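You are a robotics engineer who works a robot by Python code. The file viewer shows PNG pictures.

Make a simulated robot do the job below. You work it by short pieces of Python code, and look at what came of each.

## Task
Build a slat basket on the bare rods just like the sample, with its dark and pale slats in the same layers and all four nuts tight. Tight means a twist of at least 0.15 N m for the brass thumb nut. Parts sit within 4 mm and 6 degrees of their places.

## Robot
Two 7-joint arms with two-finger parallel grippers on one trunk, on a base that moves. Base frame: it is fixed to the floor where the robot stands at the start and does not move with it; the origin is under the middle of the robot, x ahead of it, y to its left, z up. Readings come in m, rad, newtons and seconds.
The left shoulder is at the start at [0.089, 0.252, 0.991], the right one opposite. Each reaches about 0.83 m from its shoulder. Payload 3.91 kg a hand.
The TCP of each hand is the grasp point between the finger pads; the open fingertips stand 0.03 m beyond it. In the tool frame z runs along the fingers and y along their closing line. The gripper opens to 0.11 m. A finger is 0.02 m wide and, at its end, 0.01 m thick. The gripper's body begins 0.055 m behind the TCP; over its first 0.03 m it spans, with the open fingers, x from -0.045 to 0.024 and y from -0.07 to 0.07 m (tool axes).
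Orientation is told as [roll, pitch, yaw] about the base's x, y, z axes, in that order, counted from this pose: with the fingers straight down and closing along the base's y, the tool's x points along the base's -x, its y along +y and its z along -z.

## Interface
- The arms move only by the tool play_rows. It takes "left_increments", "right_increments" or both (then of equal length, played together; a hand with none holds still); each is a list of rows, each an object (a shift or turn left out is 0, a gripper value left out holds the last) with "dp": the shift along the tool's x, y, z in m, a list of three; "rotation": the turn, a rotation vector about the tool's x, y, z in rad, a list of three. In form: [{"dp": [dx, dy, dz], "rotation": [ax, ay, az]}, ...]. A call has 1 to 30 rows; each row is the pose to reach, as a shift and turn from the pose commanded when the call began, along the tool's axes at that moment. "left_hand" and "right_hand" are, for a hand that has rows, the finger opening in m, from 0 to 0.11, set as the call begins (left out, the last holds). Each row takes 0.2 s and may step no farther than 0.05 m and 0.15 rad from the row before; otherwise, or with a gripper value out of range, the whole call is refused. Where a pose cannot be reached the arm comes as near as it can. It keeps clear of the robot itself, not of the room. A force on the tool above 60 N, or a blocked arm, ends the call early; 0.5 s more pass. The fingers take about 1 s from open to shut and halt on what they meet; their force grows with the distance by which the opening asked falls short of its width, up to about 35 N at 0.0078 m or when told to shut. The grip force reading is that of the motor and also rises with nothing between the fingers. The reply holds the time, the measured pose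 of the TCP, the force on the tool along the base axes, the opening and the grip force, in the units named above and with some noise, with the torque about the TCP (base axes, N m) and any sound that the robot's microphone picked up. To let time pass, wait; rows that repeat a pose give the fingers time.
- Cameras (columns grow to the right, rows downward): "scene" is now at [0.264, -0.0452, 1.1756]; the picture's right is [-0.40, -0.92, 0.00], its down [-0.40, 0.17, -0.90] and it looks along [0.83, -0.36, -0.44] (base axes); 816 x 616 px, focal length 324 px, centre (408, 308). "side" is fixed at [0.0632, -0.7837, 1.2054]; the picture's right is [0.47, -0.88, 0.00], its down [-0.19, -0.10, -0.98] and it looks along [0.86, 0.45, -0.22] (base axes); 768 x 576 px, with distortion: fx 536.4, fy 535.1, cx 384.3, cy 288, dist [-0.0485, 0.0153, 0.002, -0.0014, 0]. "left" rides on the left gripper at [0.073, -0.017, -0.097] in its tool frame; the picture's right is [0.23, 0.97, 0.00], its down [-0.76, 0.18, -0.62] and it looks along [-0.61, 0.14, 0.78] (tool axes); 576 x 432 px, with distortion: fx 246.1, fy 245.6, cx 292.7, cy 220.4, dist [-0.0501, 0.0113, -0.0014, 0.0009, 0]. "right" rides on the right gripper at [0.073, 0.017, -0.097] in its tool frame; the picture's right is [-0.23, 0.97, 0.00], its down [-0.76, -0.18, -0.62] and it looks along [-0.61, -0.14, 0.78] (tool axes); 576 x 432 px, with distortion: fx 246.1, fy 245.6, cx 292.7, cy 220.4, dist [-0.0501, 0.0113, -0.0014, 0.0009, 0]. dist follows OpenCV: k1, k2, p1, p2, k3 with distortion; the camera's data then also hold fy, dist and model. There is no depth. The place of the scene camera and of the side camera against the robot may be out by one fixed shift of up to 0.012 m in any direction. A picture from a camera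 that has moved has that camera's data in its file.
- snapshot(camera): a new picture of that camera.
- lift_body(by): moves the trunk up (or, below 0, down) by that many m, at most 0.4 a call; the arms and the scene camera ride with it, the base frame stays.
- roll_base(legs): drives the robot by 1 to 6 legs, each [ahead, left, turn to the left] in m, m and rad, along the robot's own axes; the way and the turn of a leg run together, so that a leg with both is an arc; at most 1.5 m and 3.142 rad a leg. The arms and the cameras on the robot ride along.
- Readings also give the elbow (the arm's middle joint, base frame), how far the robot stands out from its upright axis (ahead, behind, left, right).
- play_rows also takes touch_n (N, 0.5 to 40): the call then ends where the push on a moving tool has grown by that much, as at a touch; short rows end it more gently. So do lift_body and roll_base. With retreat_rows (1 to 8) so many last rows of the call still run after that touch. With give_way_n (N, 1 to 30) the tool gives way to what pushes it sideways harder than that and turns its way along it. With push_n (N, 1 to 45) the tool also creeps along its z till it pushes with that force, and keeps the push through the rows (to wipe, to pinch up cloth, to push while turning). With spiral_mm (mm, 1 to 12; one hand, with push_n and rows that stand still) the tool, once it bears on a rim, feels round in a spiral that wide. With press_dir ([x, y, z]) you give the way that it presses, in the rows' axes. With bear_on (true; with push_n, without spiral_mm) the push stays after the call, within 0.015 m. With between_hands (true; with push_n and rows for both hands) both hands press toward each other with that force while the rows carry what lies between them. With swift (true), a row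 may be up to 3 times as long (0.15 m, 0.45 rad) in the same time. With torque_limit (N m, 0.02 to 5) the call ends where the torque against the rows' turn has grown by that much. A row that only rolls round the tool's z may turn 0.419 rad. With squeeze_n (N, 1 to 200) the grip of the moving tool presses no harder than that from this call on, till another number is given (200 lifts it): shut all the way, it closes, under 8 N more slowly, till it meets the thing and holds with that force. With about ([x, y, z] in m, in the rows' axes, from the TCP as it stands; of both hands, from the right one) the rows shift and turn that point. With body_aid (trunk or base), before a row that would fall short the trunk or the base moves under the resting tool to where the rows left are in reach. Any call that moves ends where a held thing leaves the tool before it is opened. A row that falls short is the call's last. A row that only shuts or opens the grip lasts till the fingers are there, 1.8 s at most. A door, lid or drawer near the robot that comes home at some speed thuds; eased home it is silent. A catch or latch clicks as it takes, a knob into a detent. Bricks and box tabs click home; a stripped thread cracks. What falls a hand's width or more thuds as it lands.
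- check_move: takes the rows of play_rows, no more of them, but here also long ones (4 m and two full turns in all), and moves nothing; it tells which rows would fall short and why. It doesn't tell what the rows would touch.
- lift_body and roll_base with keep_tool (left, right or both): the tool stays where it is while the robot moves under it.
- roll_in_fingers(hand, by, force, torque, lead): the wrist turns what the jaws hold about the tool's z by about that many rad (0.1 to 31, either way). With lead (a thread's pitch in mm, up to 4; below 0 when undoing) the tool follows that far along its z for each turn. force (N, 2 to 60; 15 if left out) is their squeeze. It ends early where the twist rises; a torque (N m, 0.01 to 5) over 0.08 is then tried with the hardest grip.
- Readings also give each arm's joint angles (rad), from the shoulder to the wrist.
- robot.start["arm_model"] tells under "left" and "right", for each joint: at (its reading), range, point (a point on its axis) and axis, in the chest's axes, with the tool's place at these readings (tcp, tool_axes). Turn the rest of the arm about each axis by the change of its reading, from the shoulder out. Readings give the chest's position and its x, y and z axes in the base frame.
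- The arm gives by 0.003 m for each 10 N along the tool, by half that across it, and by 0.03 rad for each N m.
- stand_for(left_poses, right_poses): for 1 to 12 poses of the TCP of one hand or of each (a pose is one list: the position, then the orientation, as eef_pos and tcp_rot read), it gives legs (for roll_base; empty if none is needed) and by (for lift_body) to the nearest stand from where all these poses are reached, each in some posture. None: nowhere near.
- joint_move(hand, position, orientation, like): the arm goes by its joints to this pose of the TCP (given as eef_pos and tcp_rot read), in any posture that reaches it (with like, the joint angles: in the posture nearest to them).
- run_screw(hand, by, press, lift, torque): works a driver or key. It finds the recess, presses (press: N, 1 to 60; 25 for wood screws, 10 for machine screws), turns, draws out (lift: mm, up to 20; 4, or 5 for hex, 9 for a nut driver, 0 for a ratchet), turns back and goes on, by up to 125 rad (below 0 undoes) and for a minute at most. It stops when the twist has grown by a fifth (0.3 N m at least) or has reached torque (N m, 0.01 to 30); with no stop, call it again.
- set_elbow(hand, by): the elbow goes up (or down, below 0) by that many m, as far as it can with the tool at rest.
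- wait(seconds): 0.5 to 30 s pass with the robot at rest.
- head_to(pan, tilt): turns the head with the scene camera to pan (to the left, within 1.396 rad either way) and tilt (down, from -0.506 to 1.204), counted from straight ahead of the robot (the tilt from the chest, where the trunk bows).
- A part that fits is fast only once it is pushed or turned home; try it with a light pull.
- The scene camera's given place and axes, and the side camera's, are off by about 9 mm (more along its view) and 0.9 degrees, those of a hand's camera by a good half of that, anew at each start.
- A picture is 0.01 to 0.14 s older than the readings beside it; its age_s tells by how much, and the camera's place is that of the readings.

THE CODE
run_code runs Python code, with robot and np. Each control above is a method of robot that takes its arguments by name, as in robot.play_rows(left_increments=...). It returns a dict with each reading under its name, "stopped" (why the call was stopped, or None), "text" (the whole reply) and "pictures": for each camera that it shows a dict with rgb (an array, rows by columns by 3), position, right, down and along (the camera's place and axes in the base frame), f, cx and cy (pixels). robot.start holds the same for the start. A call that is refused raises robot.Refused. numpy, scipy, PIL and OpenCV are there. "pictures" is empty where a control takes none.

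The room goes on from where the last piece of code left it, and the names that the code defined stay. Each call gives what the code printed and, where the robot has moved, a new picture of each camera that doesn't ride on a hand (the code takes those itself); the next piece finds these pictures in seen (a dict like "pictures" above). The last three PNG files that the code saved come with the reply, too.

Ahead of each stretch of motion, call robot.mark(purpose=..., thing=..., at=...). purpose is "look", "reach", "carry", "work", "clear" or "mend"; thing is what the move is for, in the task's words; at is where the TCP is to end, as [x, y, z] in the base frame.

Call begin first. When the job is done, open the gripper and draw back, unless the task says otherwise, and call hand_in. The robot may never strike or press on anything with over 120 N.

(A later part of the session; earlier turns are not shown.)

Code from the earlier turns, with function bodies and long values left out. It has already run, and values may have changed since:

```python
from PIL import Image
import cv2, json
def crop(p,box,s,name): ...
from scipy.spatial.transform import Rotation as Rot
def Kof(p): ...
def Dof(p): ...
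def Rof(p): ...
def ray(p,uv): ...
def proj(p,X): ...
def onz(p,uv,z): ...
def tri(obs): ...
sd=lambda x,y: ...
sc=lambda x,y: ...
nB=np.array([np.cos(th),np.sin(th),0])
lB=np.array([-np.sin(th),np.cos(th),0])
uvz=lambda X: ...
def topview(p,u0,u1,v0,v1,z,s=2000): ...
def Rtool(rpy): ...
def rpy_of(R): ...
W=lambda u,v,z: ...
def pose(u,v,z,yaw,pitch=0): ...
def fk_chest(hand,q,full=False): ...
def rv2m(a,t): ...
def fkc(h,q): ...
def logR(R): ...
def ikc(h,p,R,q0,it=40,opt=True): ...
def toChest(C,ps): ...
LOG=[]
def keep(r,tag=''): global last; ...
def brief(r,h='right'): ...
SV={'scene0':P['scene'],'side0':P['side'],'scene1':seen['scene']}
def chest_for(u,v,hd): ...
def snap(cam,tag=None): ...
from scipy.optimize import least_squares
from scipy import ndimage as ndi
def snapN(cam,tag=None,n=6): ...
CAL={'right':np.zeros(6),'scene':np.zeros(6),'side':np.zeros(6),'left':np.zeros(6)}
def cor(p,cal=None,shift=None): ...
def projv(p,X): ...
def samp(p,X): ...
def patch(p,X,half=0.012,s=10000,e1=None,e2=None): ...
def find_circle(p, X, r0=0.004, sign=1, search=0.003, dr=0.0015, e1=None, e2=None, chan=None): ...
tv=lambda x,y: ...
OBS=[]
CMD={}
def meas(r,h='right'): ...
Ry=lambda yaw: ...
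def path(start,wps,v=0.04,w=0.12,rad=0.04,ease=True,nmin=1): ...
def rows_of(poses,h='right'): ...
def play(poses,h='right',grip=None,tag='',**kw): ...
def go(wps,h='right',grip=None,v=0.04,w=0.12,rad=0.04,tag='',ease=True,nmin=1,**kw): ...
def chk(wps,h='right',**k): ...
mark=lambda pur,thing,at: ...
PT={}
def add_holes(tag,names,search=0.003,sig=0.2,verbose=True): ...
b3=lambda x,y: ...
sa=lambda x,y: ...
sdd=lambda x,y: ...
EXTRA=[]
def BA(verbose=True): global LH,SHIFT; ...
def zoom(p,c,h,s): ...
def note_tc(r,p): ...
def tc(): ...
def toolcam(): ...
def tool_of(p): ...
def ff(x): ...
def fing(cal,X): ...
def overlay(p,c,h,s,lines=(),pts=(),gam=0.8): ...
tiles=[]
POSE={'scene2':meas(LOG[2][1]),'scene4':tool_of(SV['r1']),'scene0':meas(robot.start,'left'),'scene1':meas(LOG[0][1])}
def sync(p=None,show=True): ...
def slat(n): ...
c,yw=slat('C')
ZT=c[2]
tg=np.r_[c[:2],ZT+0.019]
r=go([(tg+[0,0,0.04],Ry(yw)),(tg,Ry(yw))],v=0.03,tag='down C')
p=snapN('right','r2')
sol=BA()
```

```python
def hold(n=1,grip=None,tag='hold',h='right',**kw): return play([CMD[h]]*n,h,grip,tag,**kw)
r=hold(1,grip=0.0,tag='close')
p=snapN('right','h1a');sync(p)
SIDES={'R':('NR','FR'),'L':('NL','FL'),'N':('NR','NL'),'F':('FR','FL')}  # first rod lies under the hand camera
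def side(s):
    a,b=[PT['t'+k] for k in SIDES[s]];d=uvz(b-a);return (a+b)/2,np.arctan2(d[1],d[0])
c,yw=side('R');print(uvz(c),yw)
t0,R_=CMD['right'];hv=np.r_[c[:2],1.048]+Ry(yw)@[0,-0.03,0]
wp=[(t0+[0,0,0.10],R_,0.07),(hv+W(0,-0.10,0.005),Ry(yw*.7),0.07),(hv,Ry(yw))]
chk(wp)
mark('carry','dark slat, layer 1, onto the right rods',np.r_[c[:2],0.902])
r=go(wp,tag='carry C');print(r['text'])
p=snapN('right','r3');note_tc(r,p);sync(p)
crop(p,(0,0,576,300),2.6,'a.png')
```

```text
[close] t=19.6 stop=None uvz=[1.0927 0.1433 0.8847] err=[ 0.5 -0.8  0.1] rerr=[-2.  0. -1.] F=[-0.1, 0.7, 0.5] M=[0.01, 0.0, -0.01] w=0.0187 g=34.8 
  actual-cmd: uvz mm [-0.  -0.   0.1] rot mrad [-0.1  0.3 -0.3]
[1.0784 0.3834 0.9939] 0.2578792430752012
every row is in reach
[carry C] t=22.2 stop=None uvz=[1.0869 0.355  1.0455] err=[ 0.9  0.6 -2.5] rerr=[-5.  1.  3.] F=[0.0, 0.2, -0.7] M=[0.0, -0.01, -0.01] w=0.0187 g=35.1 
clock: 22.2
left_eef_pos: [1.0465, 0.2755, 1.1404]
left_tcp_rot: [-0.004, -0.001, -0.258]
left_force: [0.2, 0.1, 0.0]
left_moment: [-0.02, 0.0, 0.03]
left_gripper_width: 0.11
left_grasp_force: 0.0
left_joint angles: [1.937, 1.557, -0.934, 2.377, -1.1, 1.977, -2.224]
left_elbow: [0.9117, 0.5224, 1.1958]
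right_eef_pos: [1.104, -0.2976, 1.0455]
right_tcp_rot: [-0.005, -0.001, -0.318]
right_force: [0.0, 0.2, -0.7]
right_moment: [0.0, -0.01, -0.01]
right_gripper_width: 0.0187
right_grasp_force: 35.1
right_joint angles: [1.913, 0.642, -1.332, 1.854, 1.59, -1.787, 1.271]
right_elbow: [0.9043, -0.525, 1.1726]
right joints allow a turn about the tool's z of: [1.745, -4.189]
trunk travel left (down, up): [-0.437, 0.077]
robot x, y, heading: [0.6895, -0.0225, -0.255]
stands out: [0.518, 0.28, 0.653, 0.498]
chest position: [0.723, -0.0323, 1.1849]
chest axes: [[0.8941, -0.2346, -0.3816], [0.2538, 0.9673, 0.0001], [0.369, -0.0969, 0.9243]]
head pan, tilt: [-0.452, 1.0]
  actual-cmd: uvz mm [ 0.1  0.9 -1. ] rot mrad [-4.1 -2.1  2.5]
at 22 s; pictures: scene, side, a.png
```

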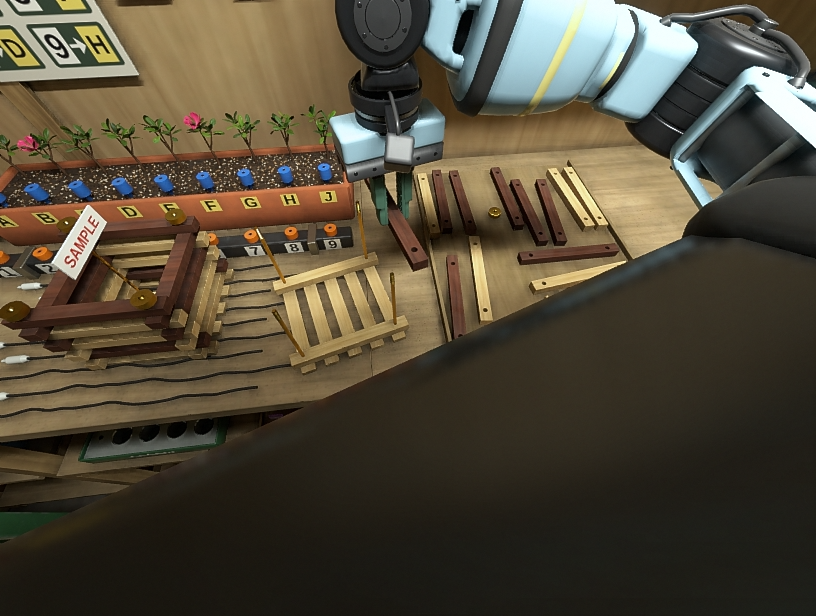

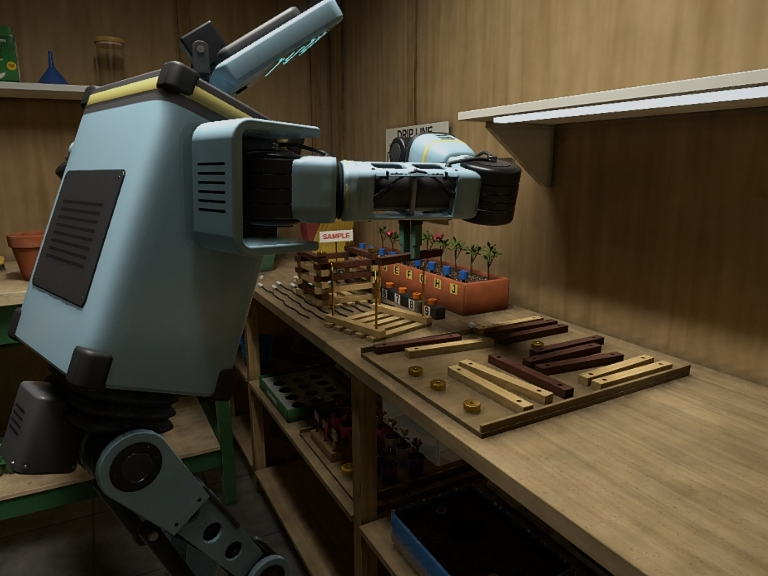

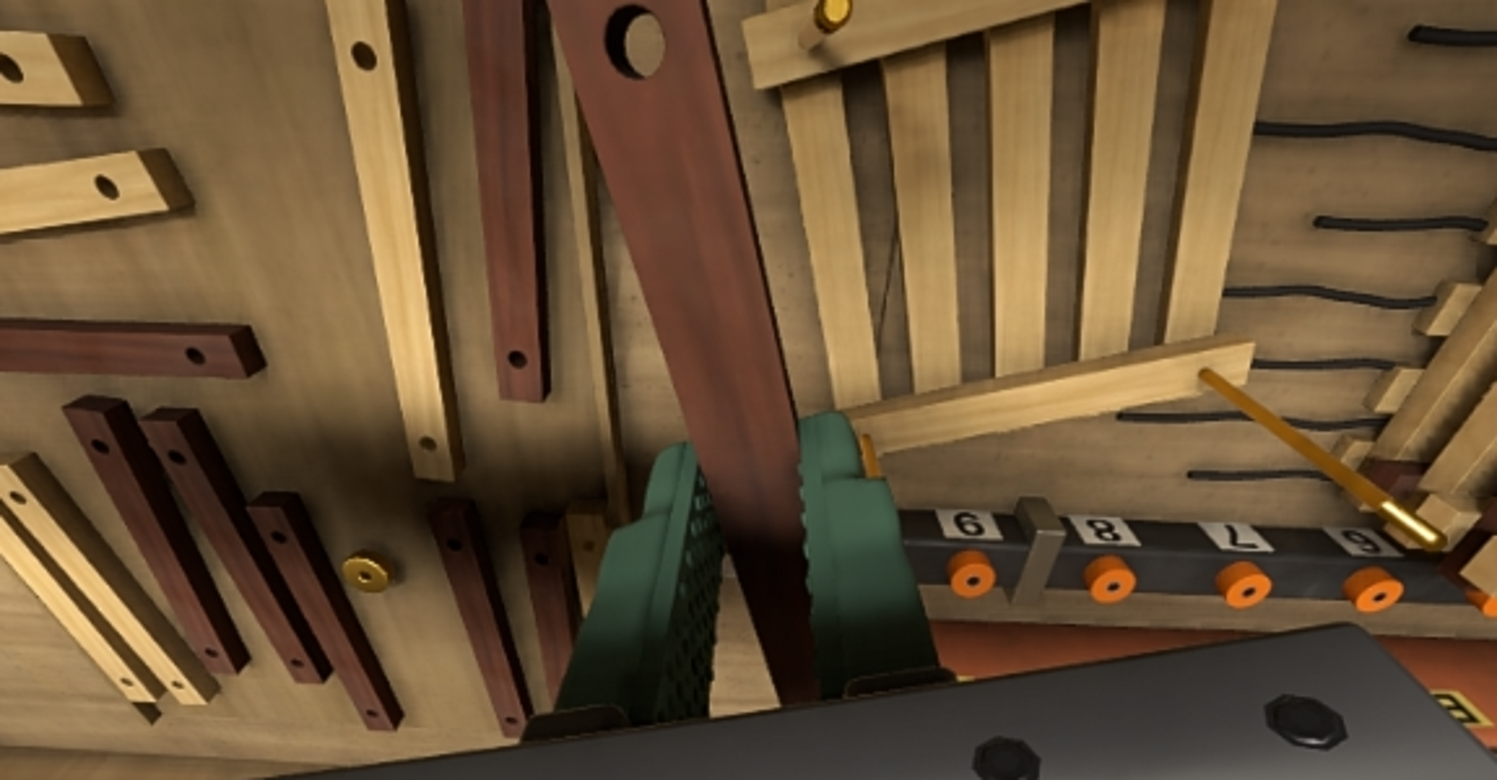

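```python
add_holes('r3',['A1','B0','B1','D1','E1','F1','H0','I0','I1','J0','J1','K0','K1','L0','L1','M0','M1','N1'],0.004)
def circ(X,r,e1=nB,e2=lB):
    an=np.linspace(0,2*np.pi,40);return X+r*(np.cos(an)[:,None]*e1+np.sin(an)[:,None]*e2)
def rodview(p,items,name,h=24,s=12):
    tiles=[]
    for k in items:
        a,o=overlay(p,projv(p,PT[k]),h,s,[([PT['b'+k[1:]],PT['t'+k[1:]]],(0,255,255)),(circ(PT[k],.0025),(255,0,0))]);tiles.append(a);print(k,o)
    while len(tiles)%2:tiles.append(tiles[0]*0)
    Image.fromarray(np.vstack([np.hstack(tiles[i:i+2]) for i in range(0,len(tiles),2)])).save(name)
rodview(cor(SV['r3']),['tNR','tFL','bFL','bFR'],'a.png')
rodview(cor(SV['scene3']),['tNR','tFL','tNL','tFR','bNR','bFL','bNL','bFR'],'b.png',10,20)
```

```text
r3 A1 [1.  0.3 0. ] 3.96 0.07 
r3 B0 [0.8 0.4 0. ] 4.02 0.08 
r3 B1 [0.9 0.2 0. ] 3.82 0.09 
r3 D1 [0.9 1.  0. ] 3.91 0.1 
r3 E1 [0.9 0.7 0. ] 3.97 0.07 
r3 F1 [0.9 0.6 0. ] 3.9 0.07 
r3 H0 [1.7 0.6 0. ] 3.91 0.13 
r3 I0 [1.5 0.5 0. ] 4.06 0.11 
r3 I1 [2.  0.3 0. ] 3.88 0.05 
r3 J0 [1.1 0.4 0. ] 3.94 0.12 
r3 J1 [1.2 0.1 0. ] 3.84 0.1 
r3 K0 [1.2 0.7 0. ] 3.99 0.09 
r3 K1 [1.2 0.4 0. ] 3.81 0.08 
r3 L0 [1.  0.4 0. ] 3.91 0.08 
r3 L1 [0.9 0.8 0. ] 3.94 0.1 
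r3 M0 [1. 1. 0.] 3.85 0.1 
r3 M1 [0.6 0.6 0. ] 3.77 0.15 
r3 N1 [0.8 0.8 0. ] 3.86 0.12 
tNR (295, -25)
tFL (525, 182)
bFL (437, 117)
bFR (307, 143)
tNR (381, 263)
tFL (245, 217)
tNL (263, 300)
tFR (347, 191)
bNR (384, 313)
bFL (274, 271)
bNL (292, 345)
bFR (356, 247)
at 22 s; pictures: a.png, b.png
```

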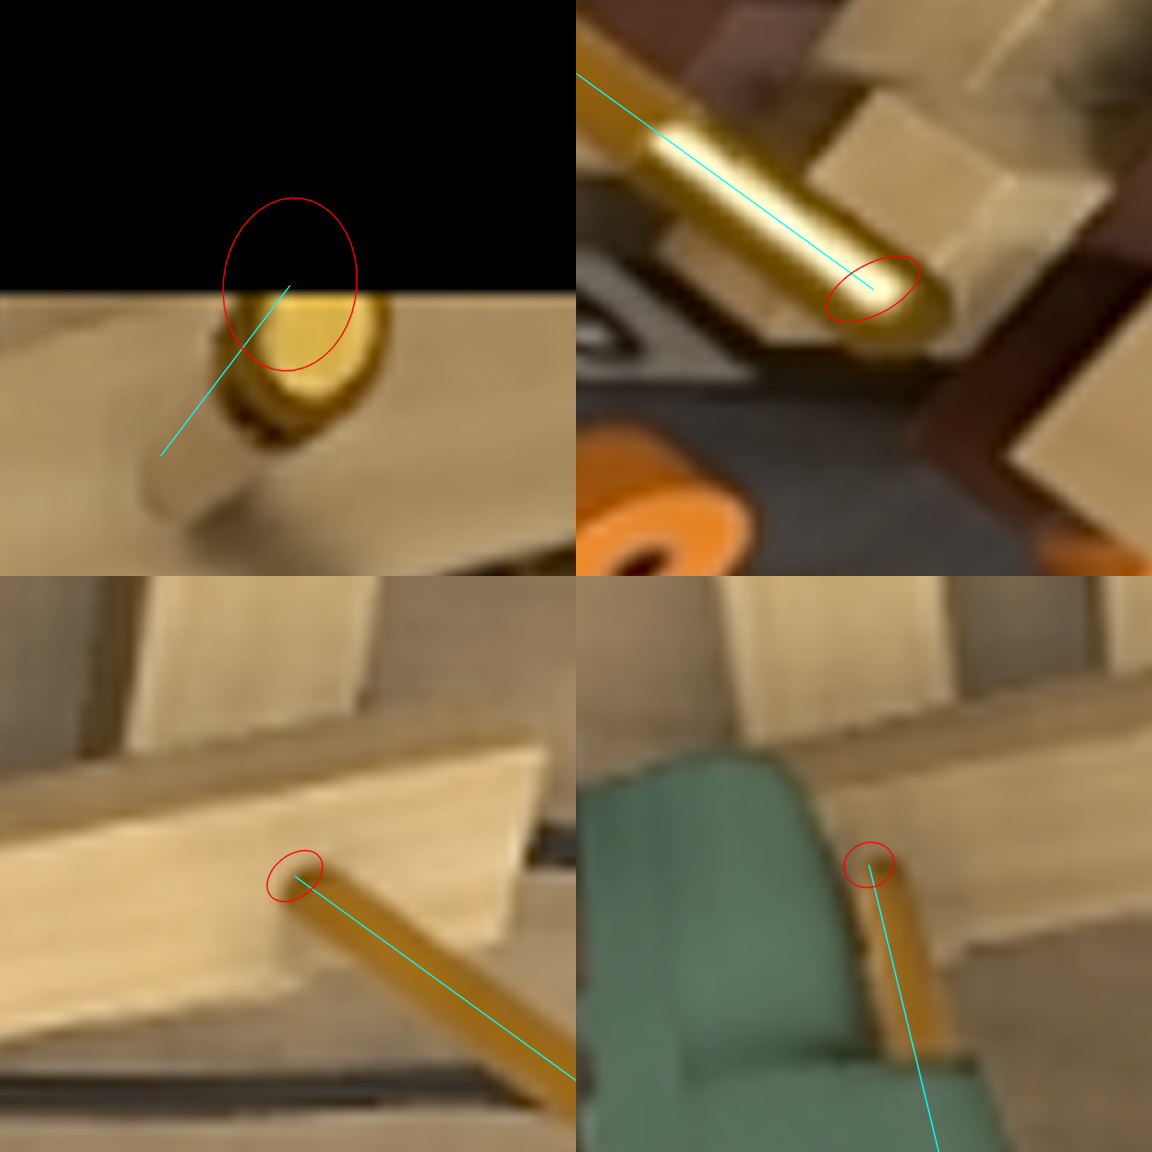

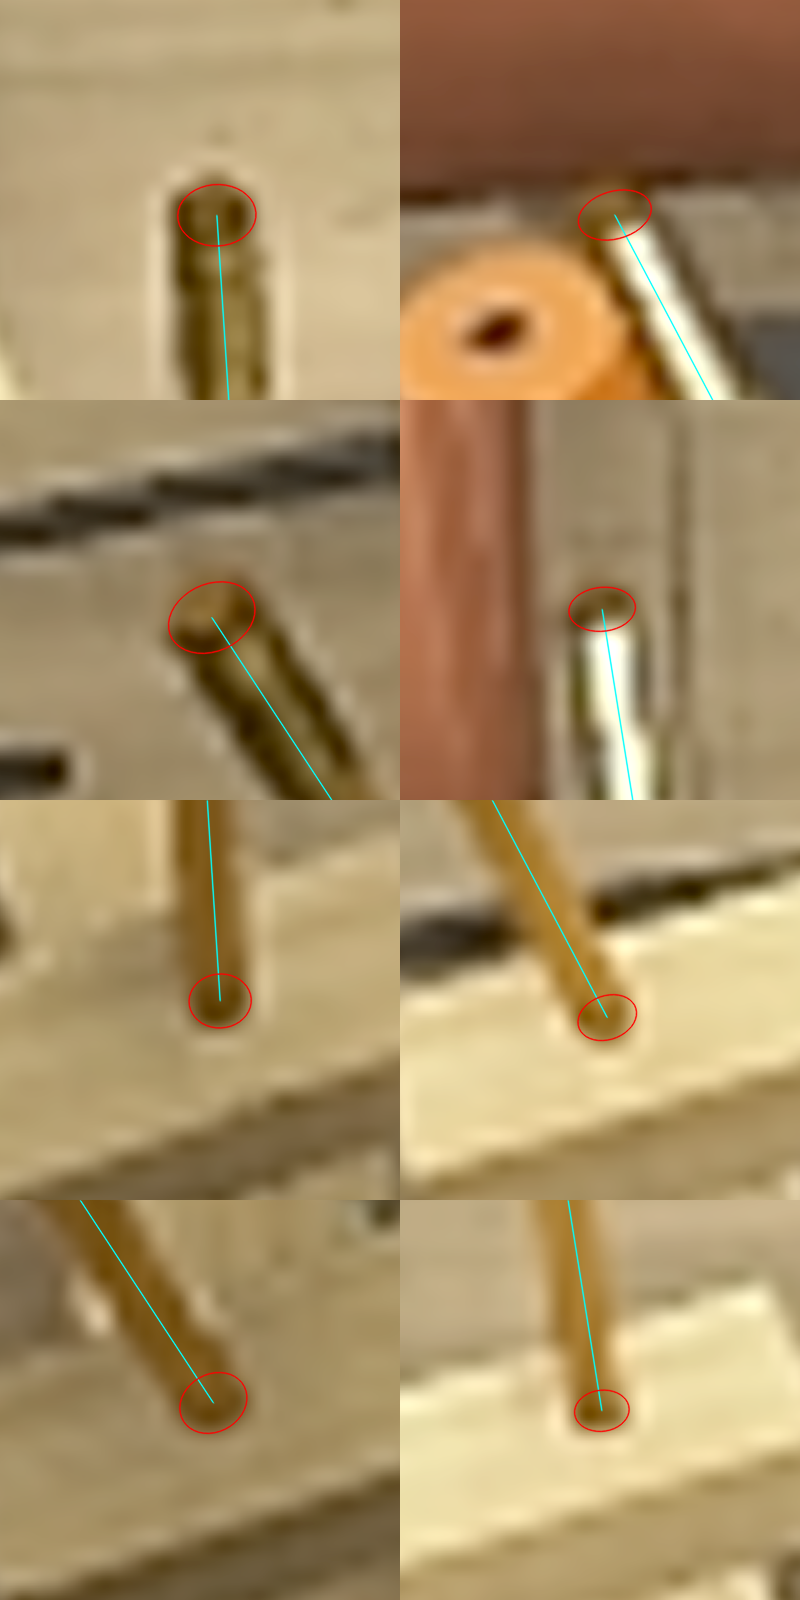

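```python
def setobs(tag,n,uv,s):
    OBS[:]=[o for o in OBS if not(o[0]==tag and o[1]==n)];OBS.append((tag,n,np.array(uv,float),s))
for n,uv in{'tNR':(321.7,2.4),'tFL':(552.4,208.2),'bFL':(462.4,143.2),'bFR':(332.3,167.9),'bNR':(309.8,15.4)}.items():setobs('r3',n,uv,0.3 if n!='tFL' else 0.5)
DV={}
def BA(verbose=True,sp=.0005,sr=.0015):
    names=sorted({o[1] for o in OBS});cams=['right','scene','side'];idx={n:i for i,n in enumerate(names)}
    tags=sorted({o[0] for o in OBS});G={t:[o for o in OBS if o[0]==t] for t in tags}
    GI={t:(np.array([idx[o[1]] for o in G[t]]),np.array([o[2] for o in G[t]]),np.array([o[3] for o in G[t]])) for t in tags}
    holes=[n for n in names if len(n)==2 and n[1] in'01'];hi=[idx[n] for n in holes]
    pairs=np.array([(idx[n],idx[n[0]+'1']) for n in holes if n[1]=='0' and n[0]+'1' in idx]);L=.15
    x0=np.r_[np.concatenate([CAL[c] for c in cams]),np.array([PT[n] for n in names]).ravel(),np.concatenate([DV.get(t,np.zeros(6)) for t in tags])]
    def unpack(x):return {c:x[6*i:6*i+6] for i,c in enumerate(cams)},x[18:18+3*len(names)].reshape(-1,3),x[18+3*len(names):].reshape(-1,6)
    def f(x,detail=False):
        cal,X,dv=unpack(x);out=[];det={}
        for k,t in enumerate(tags):
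            i,uv,s=GI[t];e=projv(cor(SV[t],cal[SV[t]['cam']]+dv[k]),X[i])-uv;det[t]=e;out.append((e/s[:,None]).ravel())
        if detail:return det
        out+=[cal['right'][:3]/.004,cal['right'][3:]/.006,cal['scene'][:3]/.012,cal['scene'][3:]/.012,cal['side'][:3]/.012,cal['side'][3:]/.012,(dv[:,:3]/sp).ravel(),(dv[:,3:]/sr).ravel()]
        out.append((X[hi,2]-X[hi,2].mean())/1e-4);out.append((np.linalg.norm(X[pairs[:,0]]-X[pairs[:,1]],axis=1)-L)/5e-5)
        rod=['NL','NR','FR','FL'];B=X[[idx['b'+k] for k in rod]];T=X[[idx['t'+k] for k in rod]]
        out+=[((T-B)[:,:2]/1e-4).ravel(),(B[:,2]-B[:,2].mean())/1e-4,(T[:,2]-T[:,2].mean())/1e-4,(np.linalg.norm(B-np.roll(B,1,0),axis=1)-L)/5e-5,(np.linalg.norm(B[:2]-B[2:],axis=1)-L*2**.5)/5e-5]
        for fn in EXTRA:out.append(fn(cal,None))
        return np.concatenate([np.ravel(o) for o in out])
    sol=least_squares(f,x0,loss='soft_l1',f_scale=2,x_scale=1e-3,max_nfev=25)
    cal,X,dv=unpack(sol.x);CAL.update(cal)
    for n in names:PT[n]=X[idx[n]].copy()
    for k,t in enumerate(tags):DV[t]=dv[k].copy()
    if verbose:
        sg=np.sqrt(np.diag(np.linalg.inv(sol.jac.T@sol.jac)))
        for i,c in enumerate(cams):print(c,(cal[c]*1e3).round(1),'+-',(sg[6*i:6*i+6]*1e3).round(1))
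        print('z top',X[hi,2].mean())
        for t,e in f(sol.x,True).items():print(t,round(float(np.sqrt((e**2).mean())),2),(DV[t]*1e3).round(1))
        for k in('bNR','tNR','tFR','tFL','tNL'):print(k,uvz(PT[k]))
corv=lambda t:cor(SV[t],CAL[SV[t]['cam']]+DV.get(t,0))
BA()
ex,ey,ez=np.eye(3)
def intool(p):
    q=cor(toolcam());q['rgb']=p['rgb'];return q
def slat_in_hand(p,z0=0.0194,x0=0.075,show=True):
    q=intool(p)
    X,rad,ql=find_circle(q,np.array([x0,0,z0]),search=0.004,e1=ex,e2=ey)
    xs=np.arange(0.02,min(x0+0.003,0.078),0.002);out=[]
    for sg in(-1,1):
        ys=sg*np.linspace(0.0075,0.0125,101);G=np.stack(np.broadcast_arrays(xs[:,None],ys[None,:]+X[1],z0),-1)
        im=samp(q,G);d=np.linalg.norm(ndi.gaussian_filter1d(np.log(np.maximum(im,0)+10),2.5,axis=1,order=1,mode='nearest'),axis=2)
        if sg==1:d=np.maximum(0,-ndi.gaussian_filter1d(im.sum(2),2.5,axis=1,order=1,mode='nearest'))
        w=np.maximum(d-.6*d.max(1,keepdims=True),0)+1e-12;ye=(w*ys).sum(1)/w.sum(1)+X[1]
        s=least_squares(lambda a:(a[0]+a[1]*xs-ye)*1e3,[sg*.01,0],loss='cauchy',f_scale=.08,x_scale=1e-3);out.append((s.x,np.median(abs(s.fun))))
    if show:print(' hole mm',(X*1e3).round(2),'r',round(rad,2),round(ql,2),'edges y0 mm/slope mrad',[( (a*1e3).round(2),round(m,2)) for a,m in out])
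    return X,rad,out
slat_in_hand(SV['h1a']);slat_in_hand(SV['r3'])
Image.fromarray(np.clip(patch(intool(SV['r3']),np.array([0.03,0,0.0194]),0.06,8000,ey,-ex),0,255).astype('u1')).save('a.png')
```

```text
right [1.6 3.6 8.7 0.9 7.1 5.1] +- [0.2 0.2 0.7 1.2 1.3 1.3]
scene [-0.9 12.3 -8.8  5.  -1.2  1.3] +- [1.1 0.9 1.1 1.8 2.1 2.1]
side [ 1.5 -0.8  2.1  4.2  2.6 -1.3] +- [2.3 1.9 1.3 2.1 2.5 1.9]
z top 0.864349434365051
r0 0.06 [ 0.1 -0.1 -0.4  0.1 -0.5 -0.6]
r1 0.04 [ 0.2  0.5 -0.4  0.6 -0.2  0.2]
r2 0.04 [-0.4 -0.2  0.8  0.3  0.6 -0.1]
r3 0.13 [ 0.1 -0.1  0.1 -1.2  0.4  0.8]
scene3 0.16 [-0.   0.  -0.   0.1 -0.   0. ]
side0 0.44 [ 0.  -0.   0.   0.1  0.  -0. ]
bNR [1.0074 0.3656 0.8658]
tNR [1.0074 0.3657 0.9937]
tFR [1.1525 0.4037 0.9937]
tFL [1.1143 0.5488 0.9937]
tNL [0.9693 0.5107 0.9937]
 hole mm [74.29 -0.21 19.4 ] r 4.09 0.05 edges y0 mm/slope mrad [(array([-10.03,  -2.56]), np.float64(0.04)), (array([ 9.84, -0.73]), np.float64(0.03))]
 hole mm [74.18  0.13 19.4 ] r 4.36 0.14 edges y0 mm/slope mrad [(array([-9.79, -8.02]), np.float64(0.09)), (array([ 9.78, -0.19]), np.float64(0.02))]
at 22 s; pictures: a.png
```

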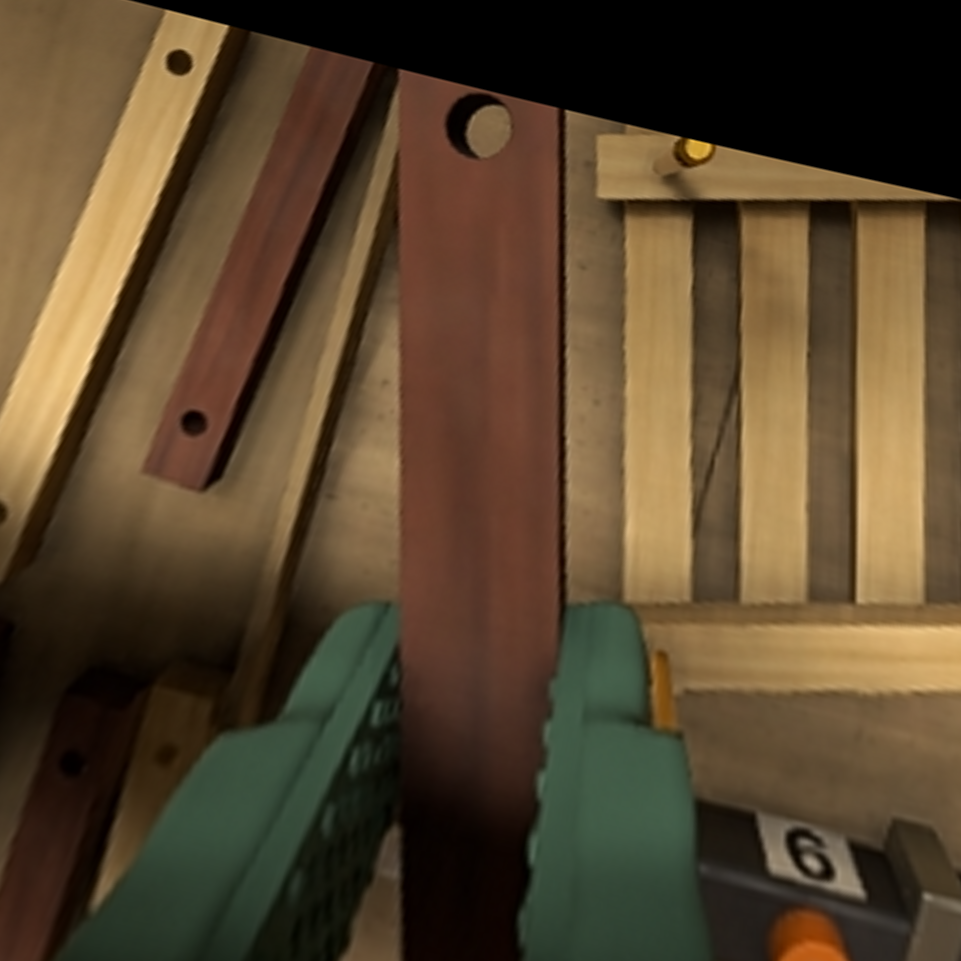

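```python
HH=dict(hole=np.array([0.0743,-0.0002,0.0194]),yaw=-0.0015)
def target(s,zbot,hh=None):
    hh=HH if hh is None else hh
    c,yw=side(s);R=Ry(yw)@Rot.from_euler('z',-hh['yaw']).as_matrix()
    a=PT['t'+SIDES[s][0]];t=a-R@hh['hole'];t[2]=zbot+hh['hole'][2]+0.015
    return t,R
def offs(s,pose=None):
    t,R=CMD['right'] if pose is None else pose
    d=Rot.from_euler('z',HH['yaw']).as_matrix()@np.array([-.15,0,0]);out=[]
    for k,h in zip(SIDES[s],(HH['hole'],HH['hole']+d)):
        X=t+R@(h+[0,0,.015]);out.append((R.T@(X-PT['t'+k])*1e3*[1,1,-1]).round(1))
    return out
ZTIP=PT['tNR'][2]
t,R=target('R',ZTIP+0.008)
r=go([(t+[0,0,0.008]+R@[0,-0.004,0],R,0.01),(t,R)],v=0.015,tag='over R')
p=snapN('right','r4');note_tc(r,p);sync(p);print('hole - rod (tool x,y, height)',offs('R'))
def sight(p,s,name='a.png'):
    q=cor(p);k=SIDES[s][0];oth=[x for x in('NR','NL','FR','FL') if x not in SIDES[s]]
    t,R=tool_of(p);hb=t+R@(HH['hole']+[0,0,.015]);ht=t+R@HH['hole']
    a,o=overlay(q,projv(q,ht),24,12,[(circ(PT['t'+k],.002),(0,255,255)),(circ(hb,.004),(255,0,0)),(circ(ht,.004),(0,255,0))]);print(o)
    b,o=overlay(q,(432,160),144,2*2,[([PT['b'+x],PT['t'+x]],(0,255,255)) for x in oth]+[(circ(PT['t'+x],.002),(255,0,0)) for x in oth])
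    c,_=overlay(q,projv(q,ht),24,12)
    Image.fromarray(np.hstack([np.vstack([a,c]),b])).save(name)
sight(p,'R')
```

```text
[over R] t=23.2 stop=None uvz=[1.079  0.3842 1.0353] err=[-0.3 -0.4 -0.8] rerr=[ 4. -3. -4.] F=[0.3, -0.1, 0.1] M=[0.0, -0.02, -0.02] w=0.0187 g=35.3 
  actual-cmd: uvz mm [ 0.8 -0.3  0.9] rot mrad [ 3.5 -1.8 -3.3]
hole - rod (tool x,y, height) [array([-0.8, -0.1,  8.7]), array([-0.9, -0.6,  9.1])]
(219, -8)
at 23 s; pictures: scene, side, a.png
```

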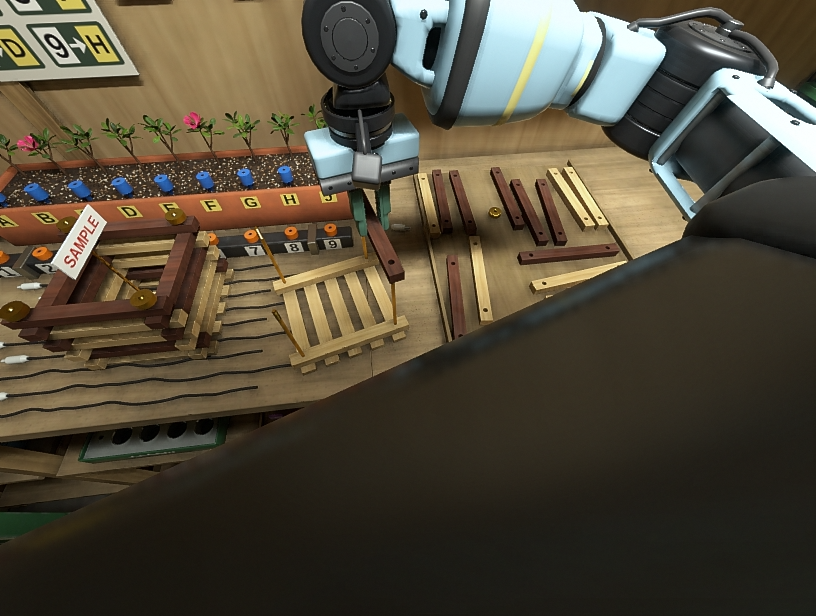

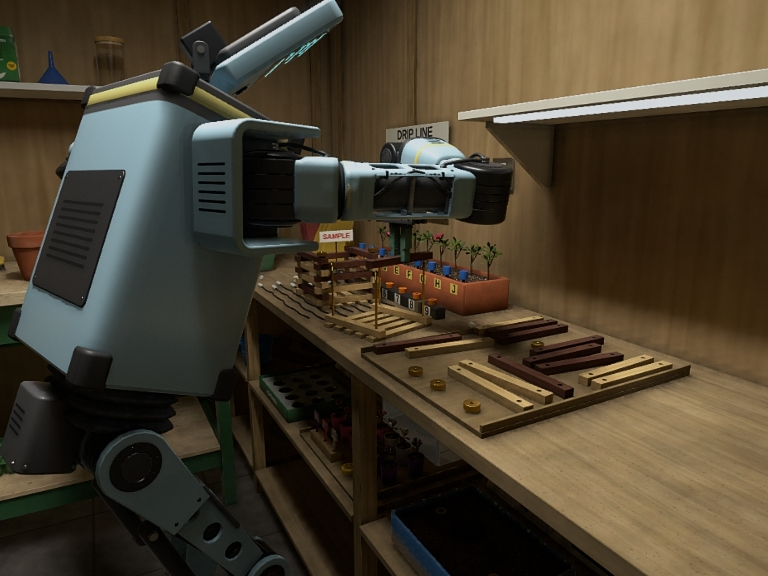

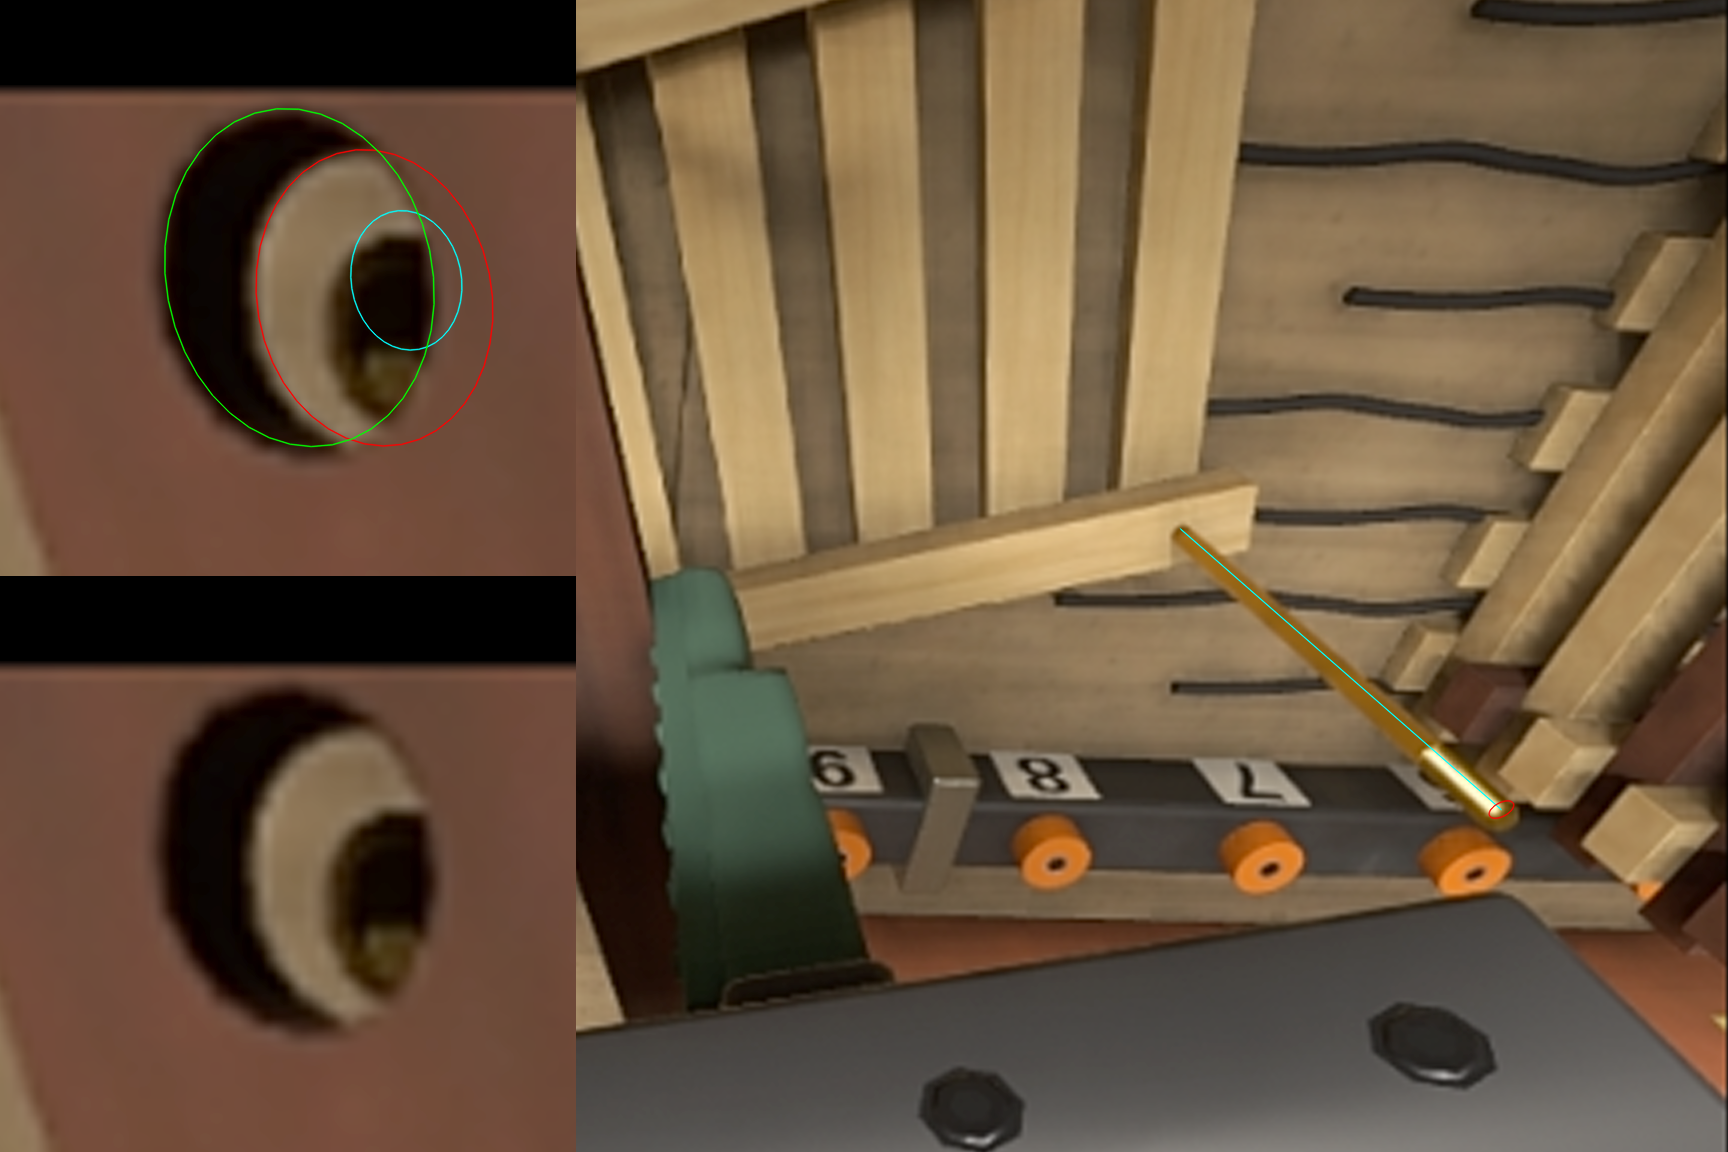

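```python
def rod_lateral(q,k,z0,z1,r):
    c=PT['t'+k];d=c-q['position'];d[2]=0;d/=np.linalg.norm(d);e=np.cross(ez,d)
    zs=np.linspace(z0,z1,25);ts=np.arange(-.008,.00801,.0001)
    G=np.r_[c[:2],0]+zs[:,None,None]*ez+ts[None,:,None]*e
    uv=projv(q,G)
    if uv[...,0].min()<1 or uv[...,0].max()>q['rgb'].shape[1]-2 or uv[...,1].min()<1:return None
    im=samp(q,G);b=np.log(np.maximum(im[...,2],0)+12)-np.log(np.maximum(im[...,0],0)+12)*0.5   # brass is poor in blue
    g=np.median(ndi.gaussian_filter1d(b,3,axis=1,order=1,mode='nearest'),0);n=int(round(r/1e-4))
    sc=-g[:-2*n]+g[2*n:];i=sc.argmax();w=np.maximum(sc-.6*sc[i],0)*(abs(np.arange(len(sc))-i)<15);t=(w*ts[n:-n]).sum()/w.sum()
    X=np.r_[c[:2],(z0+z1)/2];return dict(k=k,X=X,e=e,t=t,uv=projv(q,X+t*e),score=sc[i])
def tip_in_hole(q,tool,k,hh):
    t,R=tool;c=PT['t'+k]-[0,0,.001];best=[]
    def inside(X,z,rr):
        o=R.T@(q['position']-t);Y=(X-t)@R;s=(z-o[2])/(Y[...,2]-o[2]);Z=o+(Y-o)*s[...,None]
        return np.linalg.norm(Z[...,:2]-hh['hole'][:2],axis=-1)<rr
    an=np.linspace(0,2*np.pi,72,endpoint=False);dirs=np.cos(an)[:,None]*ex+np.sin(an)[:,None]*ey
    g=np.arange(-.003,.00301,.0001);A,B=np.meshgrid(g,g);Cn=(c+A[...,None]*ex+B[...,None]*ey).reshape(-1,1,3)
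    Xo=Cn+dirs*.0034;Xi=Cn+dirs*.0026;Xm=Cn+dirs*.003
    ok=inside(Xo,hh['hole'][2],.0038)&inside(Xo,hh['hole'][2]+.015,.0038)&inside(Xi,hh['hole'][2],.0038)&(projv(q,Xo)[...,1]>0.5)
    d=(samp(q,Xo)[...,2]-samp(q,Xi)[...,2])*ok;sc=d.sum(1)/np.sqrt(ok.sum(1)+10);i=sc.argmax()
    return Cn[i,0],sc[i],ok[i].sum()
def locate(p,s,hh=None,tip_uv=None,use_tip=True,prior=None,name='a.png',zlow=0.90):
    hh=HH if hh is None else hh
    q=cor(p);tool=tool_of(p);k=SIDES[s][0];oth=[x for x in('NR','NL','FR','FL') if x not in SIDES[s]]
    c=PT['t'+k]-[0,0,.001]
    if tip_uv is None and use_tip:
        X,sc,n=tip_in_hole(q,tool,k,hh);tip_uv=projv(q,X);print('  tip seen off by mm',(tool[1].T@(X-c)*1e3).round(1),'score',round(sc),n)
    lat=[]
    for o in oth:
        for z0,z1,rr in((ZTIP-.018,ZTIP-.003,.003),(zlow,zlow+.03,.0025)):
            if z1>ZTIP-.022 and rr<.003:continue
            m=rod_lateral(q,o,z0,z1,rr)
            if m and projv(q,m['X'])[1]<300-m['uv'][0]*.115:lat.append(m);print('  rod',o,round(z0,3),'lateral mm',round(m['t']*1e3,2),'score',round(m['score'],3))
    def cam(x):
        Rd=Rot.from_rotvec(x[3:]).as_matrix();q2=dict(q);q2['position']=tool[0]+x[:3]+Rd@(q['position']-tool[0]);q2['right'],q2['down'],q2['along']=Rof(q)@Rd.T;return q2,(tool[0]+x[:3],Rd@tool[1])
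    def f(x):
        q2,_=cam(x);o=[x[:3]/.0008,x[3:]/.002]
        if tip_uv is not None:o.append((projv(q2,c)-tip_uv)/.4)
        for m in lat:
            d=ray(q2,m['uv']);n=np.cross(d,ez);n/=np.linalg.norm(n);o.append([n@(m['X']-q2['position'])/.00015])
        return np.concatenate(o)
    sol=least_squares(f,np.zeros(6),x_scale=1e-3,loss='soft_l1',f_scale=2);q2,tl=cam(sol.x)
    print('  fix mm/mrad',(sol.x*1e3).round(1),'| actual-cmd',(uvz(tl[0]-CMD['right'][0])*1e3).round(1),(uvz(Rot.from_matrix(tl[1]@CMD['right'][1].T).as_rotvec())*1e3).round(1),'| hole-rod',offs(s,tl))
    t,R=tl;hb=t+R@(hh['hole']+[0,0,.015]);ht=t+R@hh['hole']
    a,o=overlay(q2,projv(q2,ht),20,9,[(circ(c,.003),(0,255,255)),(circ(hb,.004),(255,0,0)),(circ(ht,.004),(0,255,0))],gam=.7)
    a2,_=overlay(q2,projv(q2,ht),20,9,gam=.7)
    b=cv2.resize(q2['rgb'][:300],None,fx=2.4,fy=2.4,interpolation=cv2.INTER_CUBIC)
    for x in oth:
        for L,col in(([PT['b'+x],PT['t'+x]],(0,255,255)),(circ(PT['t'+x],.002),(255,0,0))):
            cv2.polylines(b,[(((projv(q2,np.array(L))+.5)*2.4-.5)*16).astype('i4')],False,col,1,cv2.LINE_AA,4)
    Image.fromarray(np.hstack([np.vstack([a,a2]),b])).save(name)
    return tl
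HH['hole'][0]=0.0741
tl=locate(SV['r4'],'R')
```

```text
tip seen off by mm [-1.5 -0.7  0. ] score 321 32
  rod FL 0.976 lateral mm 3.75 score 0.18
  rod FL 0.9 lateral mm -1.02 score 0.12
  fix mm/mrad [-1.2  0.6 -0.1  3.1  1.4 -4.6] | actual-cmd [-1.3 -0.2 -0.1] [ 1.9  2.9 -4.6] | hole-rod [array([0.4, 0.5, 8.9]), array([ 0.3, -0.7,  8.9])]
at 23 s; pictures: a.png
```

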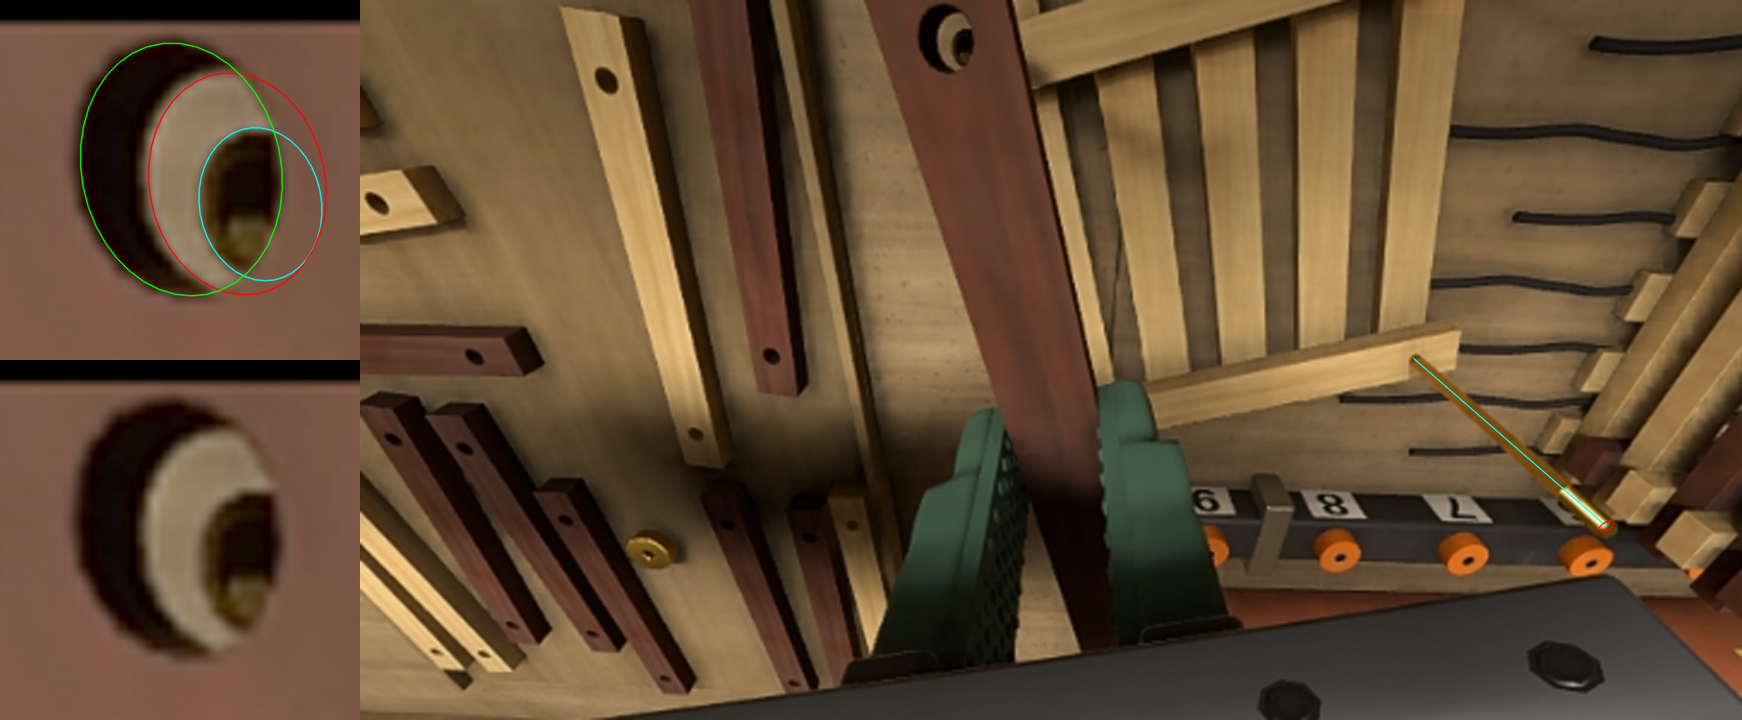

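```python
LEFT=set('ABDEFGHIJKLMN')
def visible(q,X,margin=6):
    c=Rof(q)@(X-q['position'])
    if c[2]<0.03 or np.hypot(c[0],c[1])/c[2]>1.7:return False
    u,v=projv(q,X);return margin<u<576-margin and margin<v<304-u*.122-margin
def hole_obs(q,search=0.003):
    out=[]
    for n in sorted(LEFT):
        for e in'01':
            if n+e in PT and visible(q,PT[n+e]):
                X,rad,ql=find_circle(q,PT[n+e],search=search)
                if abs(rad-3.97)<0.25 and ql<0.14 and np.linalg.norm(X-PT[n+e])<search+.0005:out.append((n+e,projv(q,X)))
    return out
def posefit(p,pts,lat=(),sp=.0008,sr=.002):
    q=cor(p);tool=tool_of(p)
    def cam(x):
        Rd=Rot.from_rotvec(x[3:]).as_matrix();q2=dict(q);q2['position']=tool[0]+x[:3]+Rd@(q['position']-tool[0]);q2['right'],q2['down'],q2['along']=Rof(q)@Rd.T;return q2,(tool[0]+x[:3],Rd@tool[1])
    def f(x):
        q2,_=cam(x);o=[x[:3]/sp,x[3:]/sr]
        for X,uv,s in pts:o.append((projv(q2,X)-uv)/s)
        for m in lat:
            d=ray(q2,m['uv']);n=np.cross(d,ez);n/=np.linalg.norm(n);o.append([n@(m['X']-q2['position'])/.00015])
        return np.concatenate(o)
    sol=least_squares(f,np.zeros(6),x_scale=1e-3);sol=least_squares(f,sol.x,x_scale=1e-3,loss='cauchy',f_scale=2);q2,tl=cam(sol.x)
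    return q2,tl,sol
def locate(p,s,hh=None,tip_uv=None,use_tip=True,name='a.png',zlow=0.90,holes=True):
    hh=HH if hh is None else hh
    q=cor(p);tool=tool_of(p);k=SIDES[s][0];oth=[x for x in('NR','NL','FR','FL') if x not in SIDES[s]]
    c=PT['t'+k]-[0,0,.001];pts=[]
    if tip_uv is None and use_tip:
        X,sc,n=tip_in_hole(q,tool,k,hh);tip_uv=projv(q,X);print('  tip seen off by mm',(tool[1].T@(X-c)*1e3).round(1),'score',round(sc),n)
    if tip_uv is not None:pts.append((c,np.array(tip_uv),.5))
    ho=hole_obs(q) if holes else [];pts+=[(PT[n],uv,.2) for n,uv in ho]
    lat=[]
    for o in oth:
        for z0,z1 in((ZTIP-.045,ZTIP-.025),(zlow,zlow+.03)):
            if z0<zlow or z1>ZTIP-.024 or not visible(q,np.r_[PT['t'+o][:2],z1]):continue
            m=rod_lateral(q,o,z0,z1,.0025)
            if m:lat.append(m);print('  rod',o,round(z0,3),'lateral mm',round(m['t']*1e3,2),'score',round(m['score'],3))
    q2,tl,sol=posefit(p,pts,lat)
    print('  %d holes; res tip'%len(ho),sol.fun[6:8].round(1),'lat',sol.fun[len(sol.fun)-len(lat):].round(1),'rms',np.sqrt((sol.fun**2).mean()).round(2))
    print('  fix mm/mrad',(sol.x*1e3).round(1),'| actual-cmd',(uvz(tl[0]-CMD['right'][0])*1e3).round(1),(uvz(Rot.from_matrix(tl[1]@CMD['right'][1].T).as_rotvec())*1e3).round(1),'| hole-rod',offs(s,tl))
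    t,R=tl;hb=t+R@(hh['hole']+[0,0,.015]);ht=t+R@hh['hole']
    a,o=overlay(q2,projv(q2,ht),20,9,[(circ(c,.003),(0,255,255)),(circ(hb,.004),(255,0,0)),(circ(ht,.004),(0,255,0))],gam=.8)
    a2,_=overlay(q2,projv(q2,ht),20,9,gam=.8)
    b=cv2.resize(q2['rgb'][:300],None,fx=2.4,fy=2.4,interpolation=cv2.INTER_CUBIC)
    for x in oth:
        for L,col in(([PT['b'+x],PT['t'+x]],(0,255,255)),(circ(PT['t'+x],.002),(255,0,0))):
            cv2.polylines(b,[(((projv(q2,np.array(L))+.5)*2.4-.5)*16).astype('i4')],False,col,1,cv2.LINE_AA,4)
    if name:Image.fromarray(np.hstack([np.vstack([a,a2]),b])).save(name)
    return tl
tl=locate(SV['r4'],'R',name=None);tl2=locate(SV['r4'],'R',use_tip=False,name=None);tl3=locate(SV['r4'],'R',holes=False,name=None)
```

```text
tip seen off by mm [-1.5 -0.7  0. ] score 321 32
  rod FL 0.949 lateral mm -1.53 score 0.093
  rod FL 0.9 lateral mm -1.02 score 0.12
  14 holes; res tip [ 0.5 -0.2] lat [-2.2  1.3] rms 0.63
  fix mm/mrad [-1.3  0.9 -0.6  0.3  0.5 -1. ] | actual-cmd [-1.5  0.  -0.6] [-0.1  0.6 -1. ] | hole-rod [array([0.5, 0.4, 8.2]), array([ 0.5, -0.3,  8.5])]
  rod FL 0.949 lateral mm -1.53 score 0.093
  rod FL 0.9 lateral mm -1.02 score 0.12
  14 holes; res tip [0.4 0.4] lat [-2.4  1.2] rms 0.64
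  fix mm/mrad [-1.3  0.8 -0.6  0.3  0.3 -0.9] | actual-cmd [-1.6 -0.1 -0.6] [ 0.1  0.4 -0.9] | hole-rod [array([0.5, 0.3, 8.2]), array([ 0.5, -0.4,  8.5])]
  tip seen off by mm [-1.5 -0.7  0. ] score 321 32
  rod FL 0.949 lateral mm -1.53 score 0.093
  rod FL 0.9 lateral mm -1.02 score 0.12
  0 holes; res tip [ 0.1 -0.3] lat [-1.4  1.7] rms 0.96
  fix mm/mrad [-1.2  1.1 -0.  -0.9 -0.3 -0.4] | actual-cmd [-1.6  0.2 -0. ] [-0.6 -0.7 -0.4] | hole-rod [array([0.4, 0.5, 8.7]), array([ 0.4, -0.1,  9.2])]
at 23 s; pictures: none, as the robot has not moved
```

```python
CMD['right']=tl
t,R=target('R',ZTIP+0.003);t2,_=target('R',ZTIP-0.024)
r=play([(t,R)]+path((t,R),[(t2,R)],v=0.005,ease=False),touch_n=4,tag='enter R');print(r['text'][:200])
p=snapN('right','r5');crop(p,(100,0,576,300),2.6,'a.png')
```

```text
[enter R] t=25.1 stop=None uvz=[1.0797 0.3848 1.004 ] err=[ 0.6  0.3 -0.1] rerr=[-3.  2.  3.] F=[0.2, 0.1, -0.5] M=[0.0, -0.01, -0.02] w=0.0187 g=35.2 
clock: 25.1
left_eef_pos: [1.0466, 0.2756, 1.1403]
left_tcp_rot: [-0.004, -0.001, -0.258]
left_force: [-0.2, 0.2, 0.0]
left_moment: [0.01, -0.02, 0.04]
left_gripper_width: 0.11
left_grasp_force: 0.0
l
at 25 s; pictures: scene, side, a.png
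```

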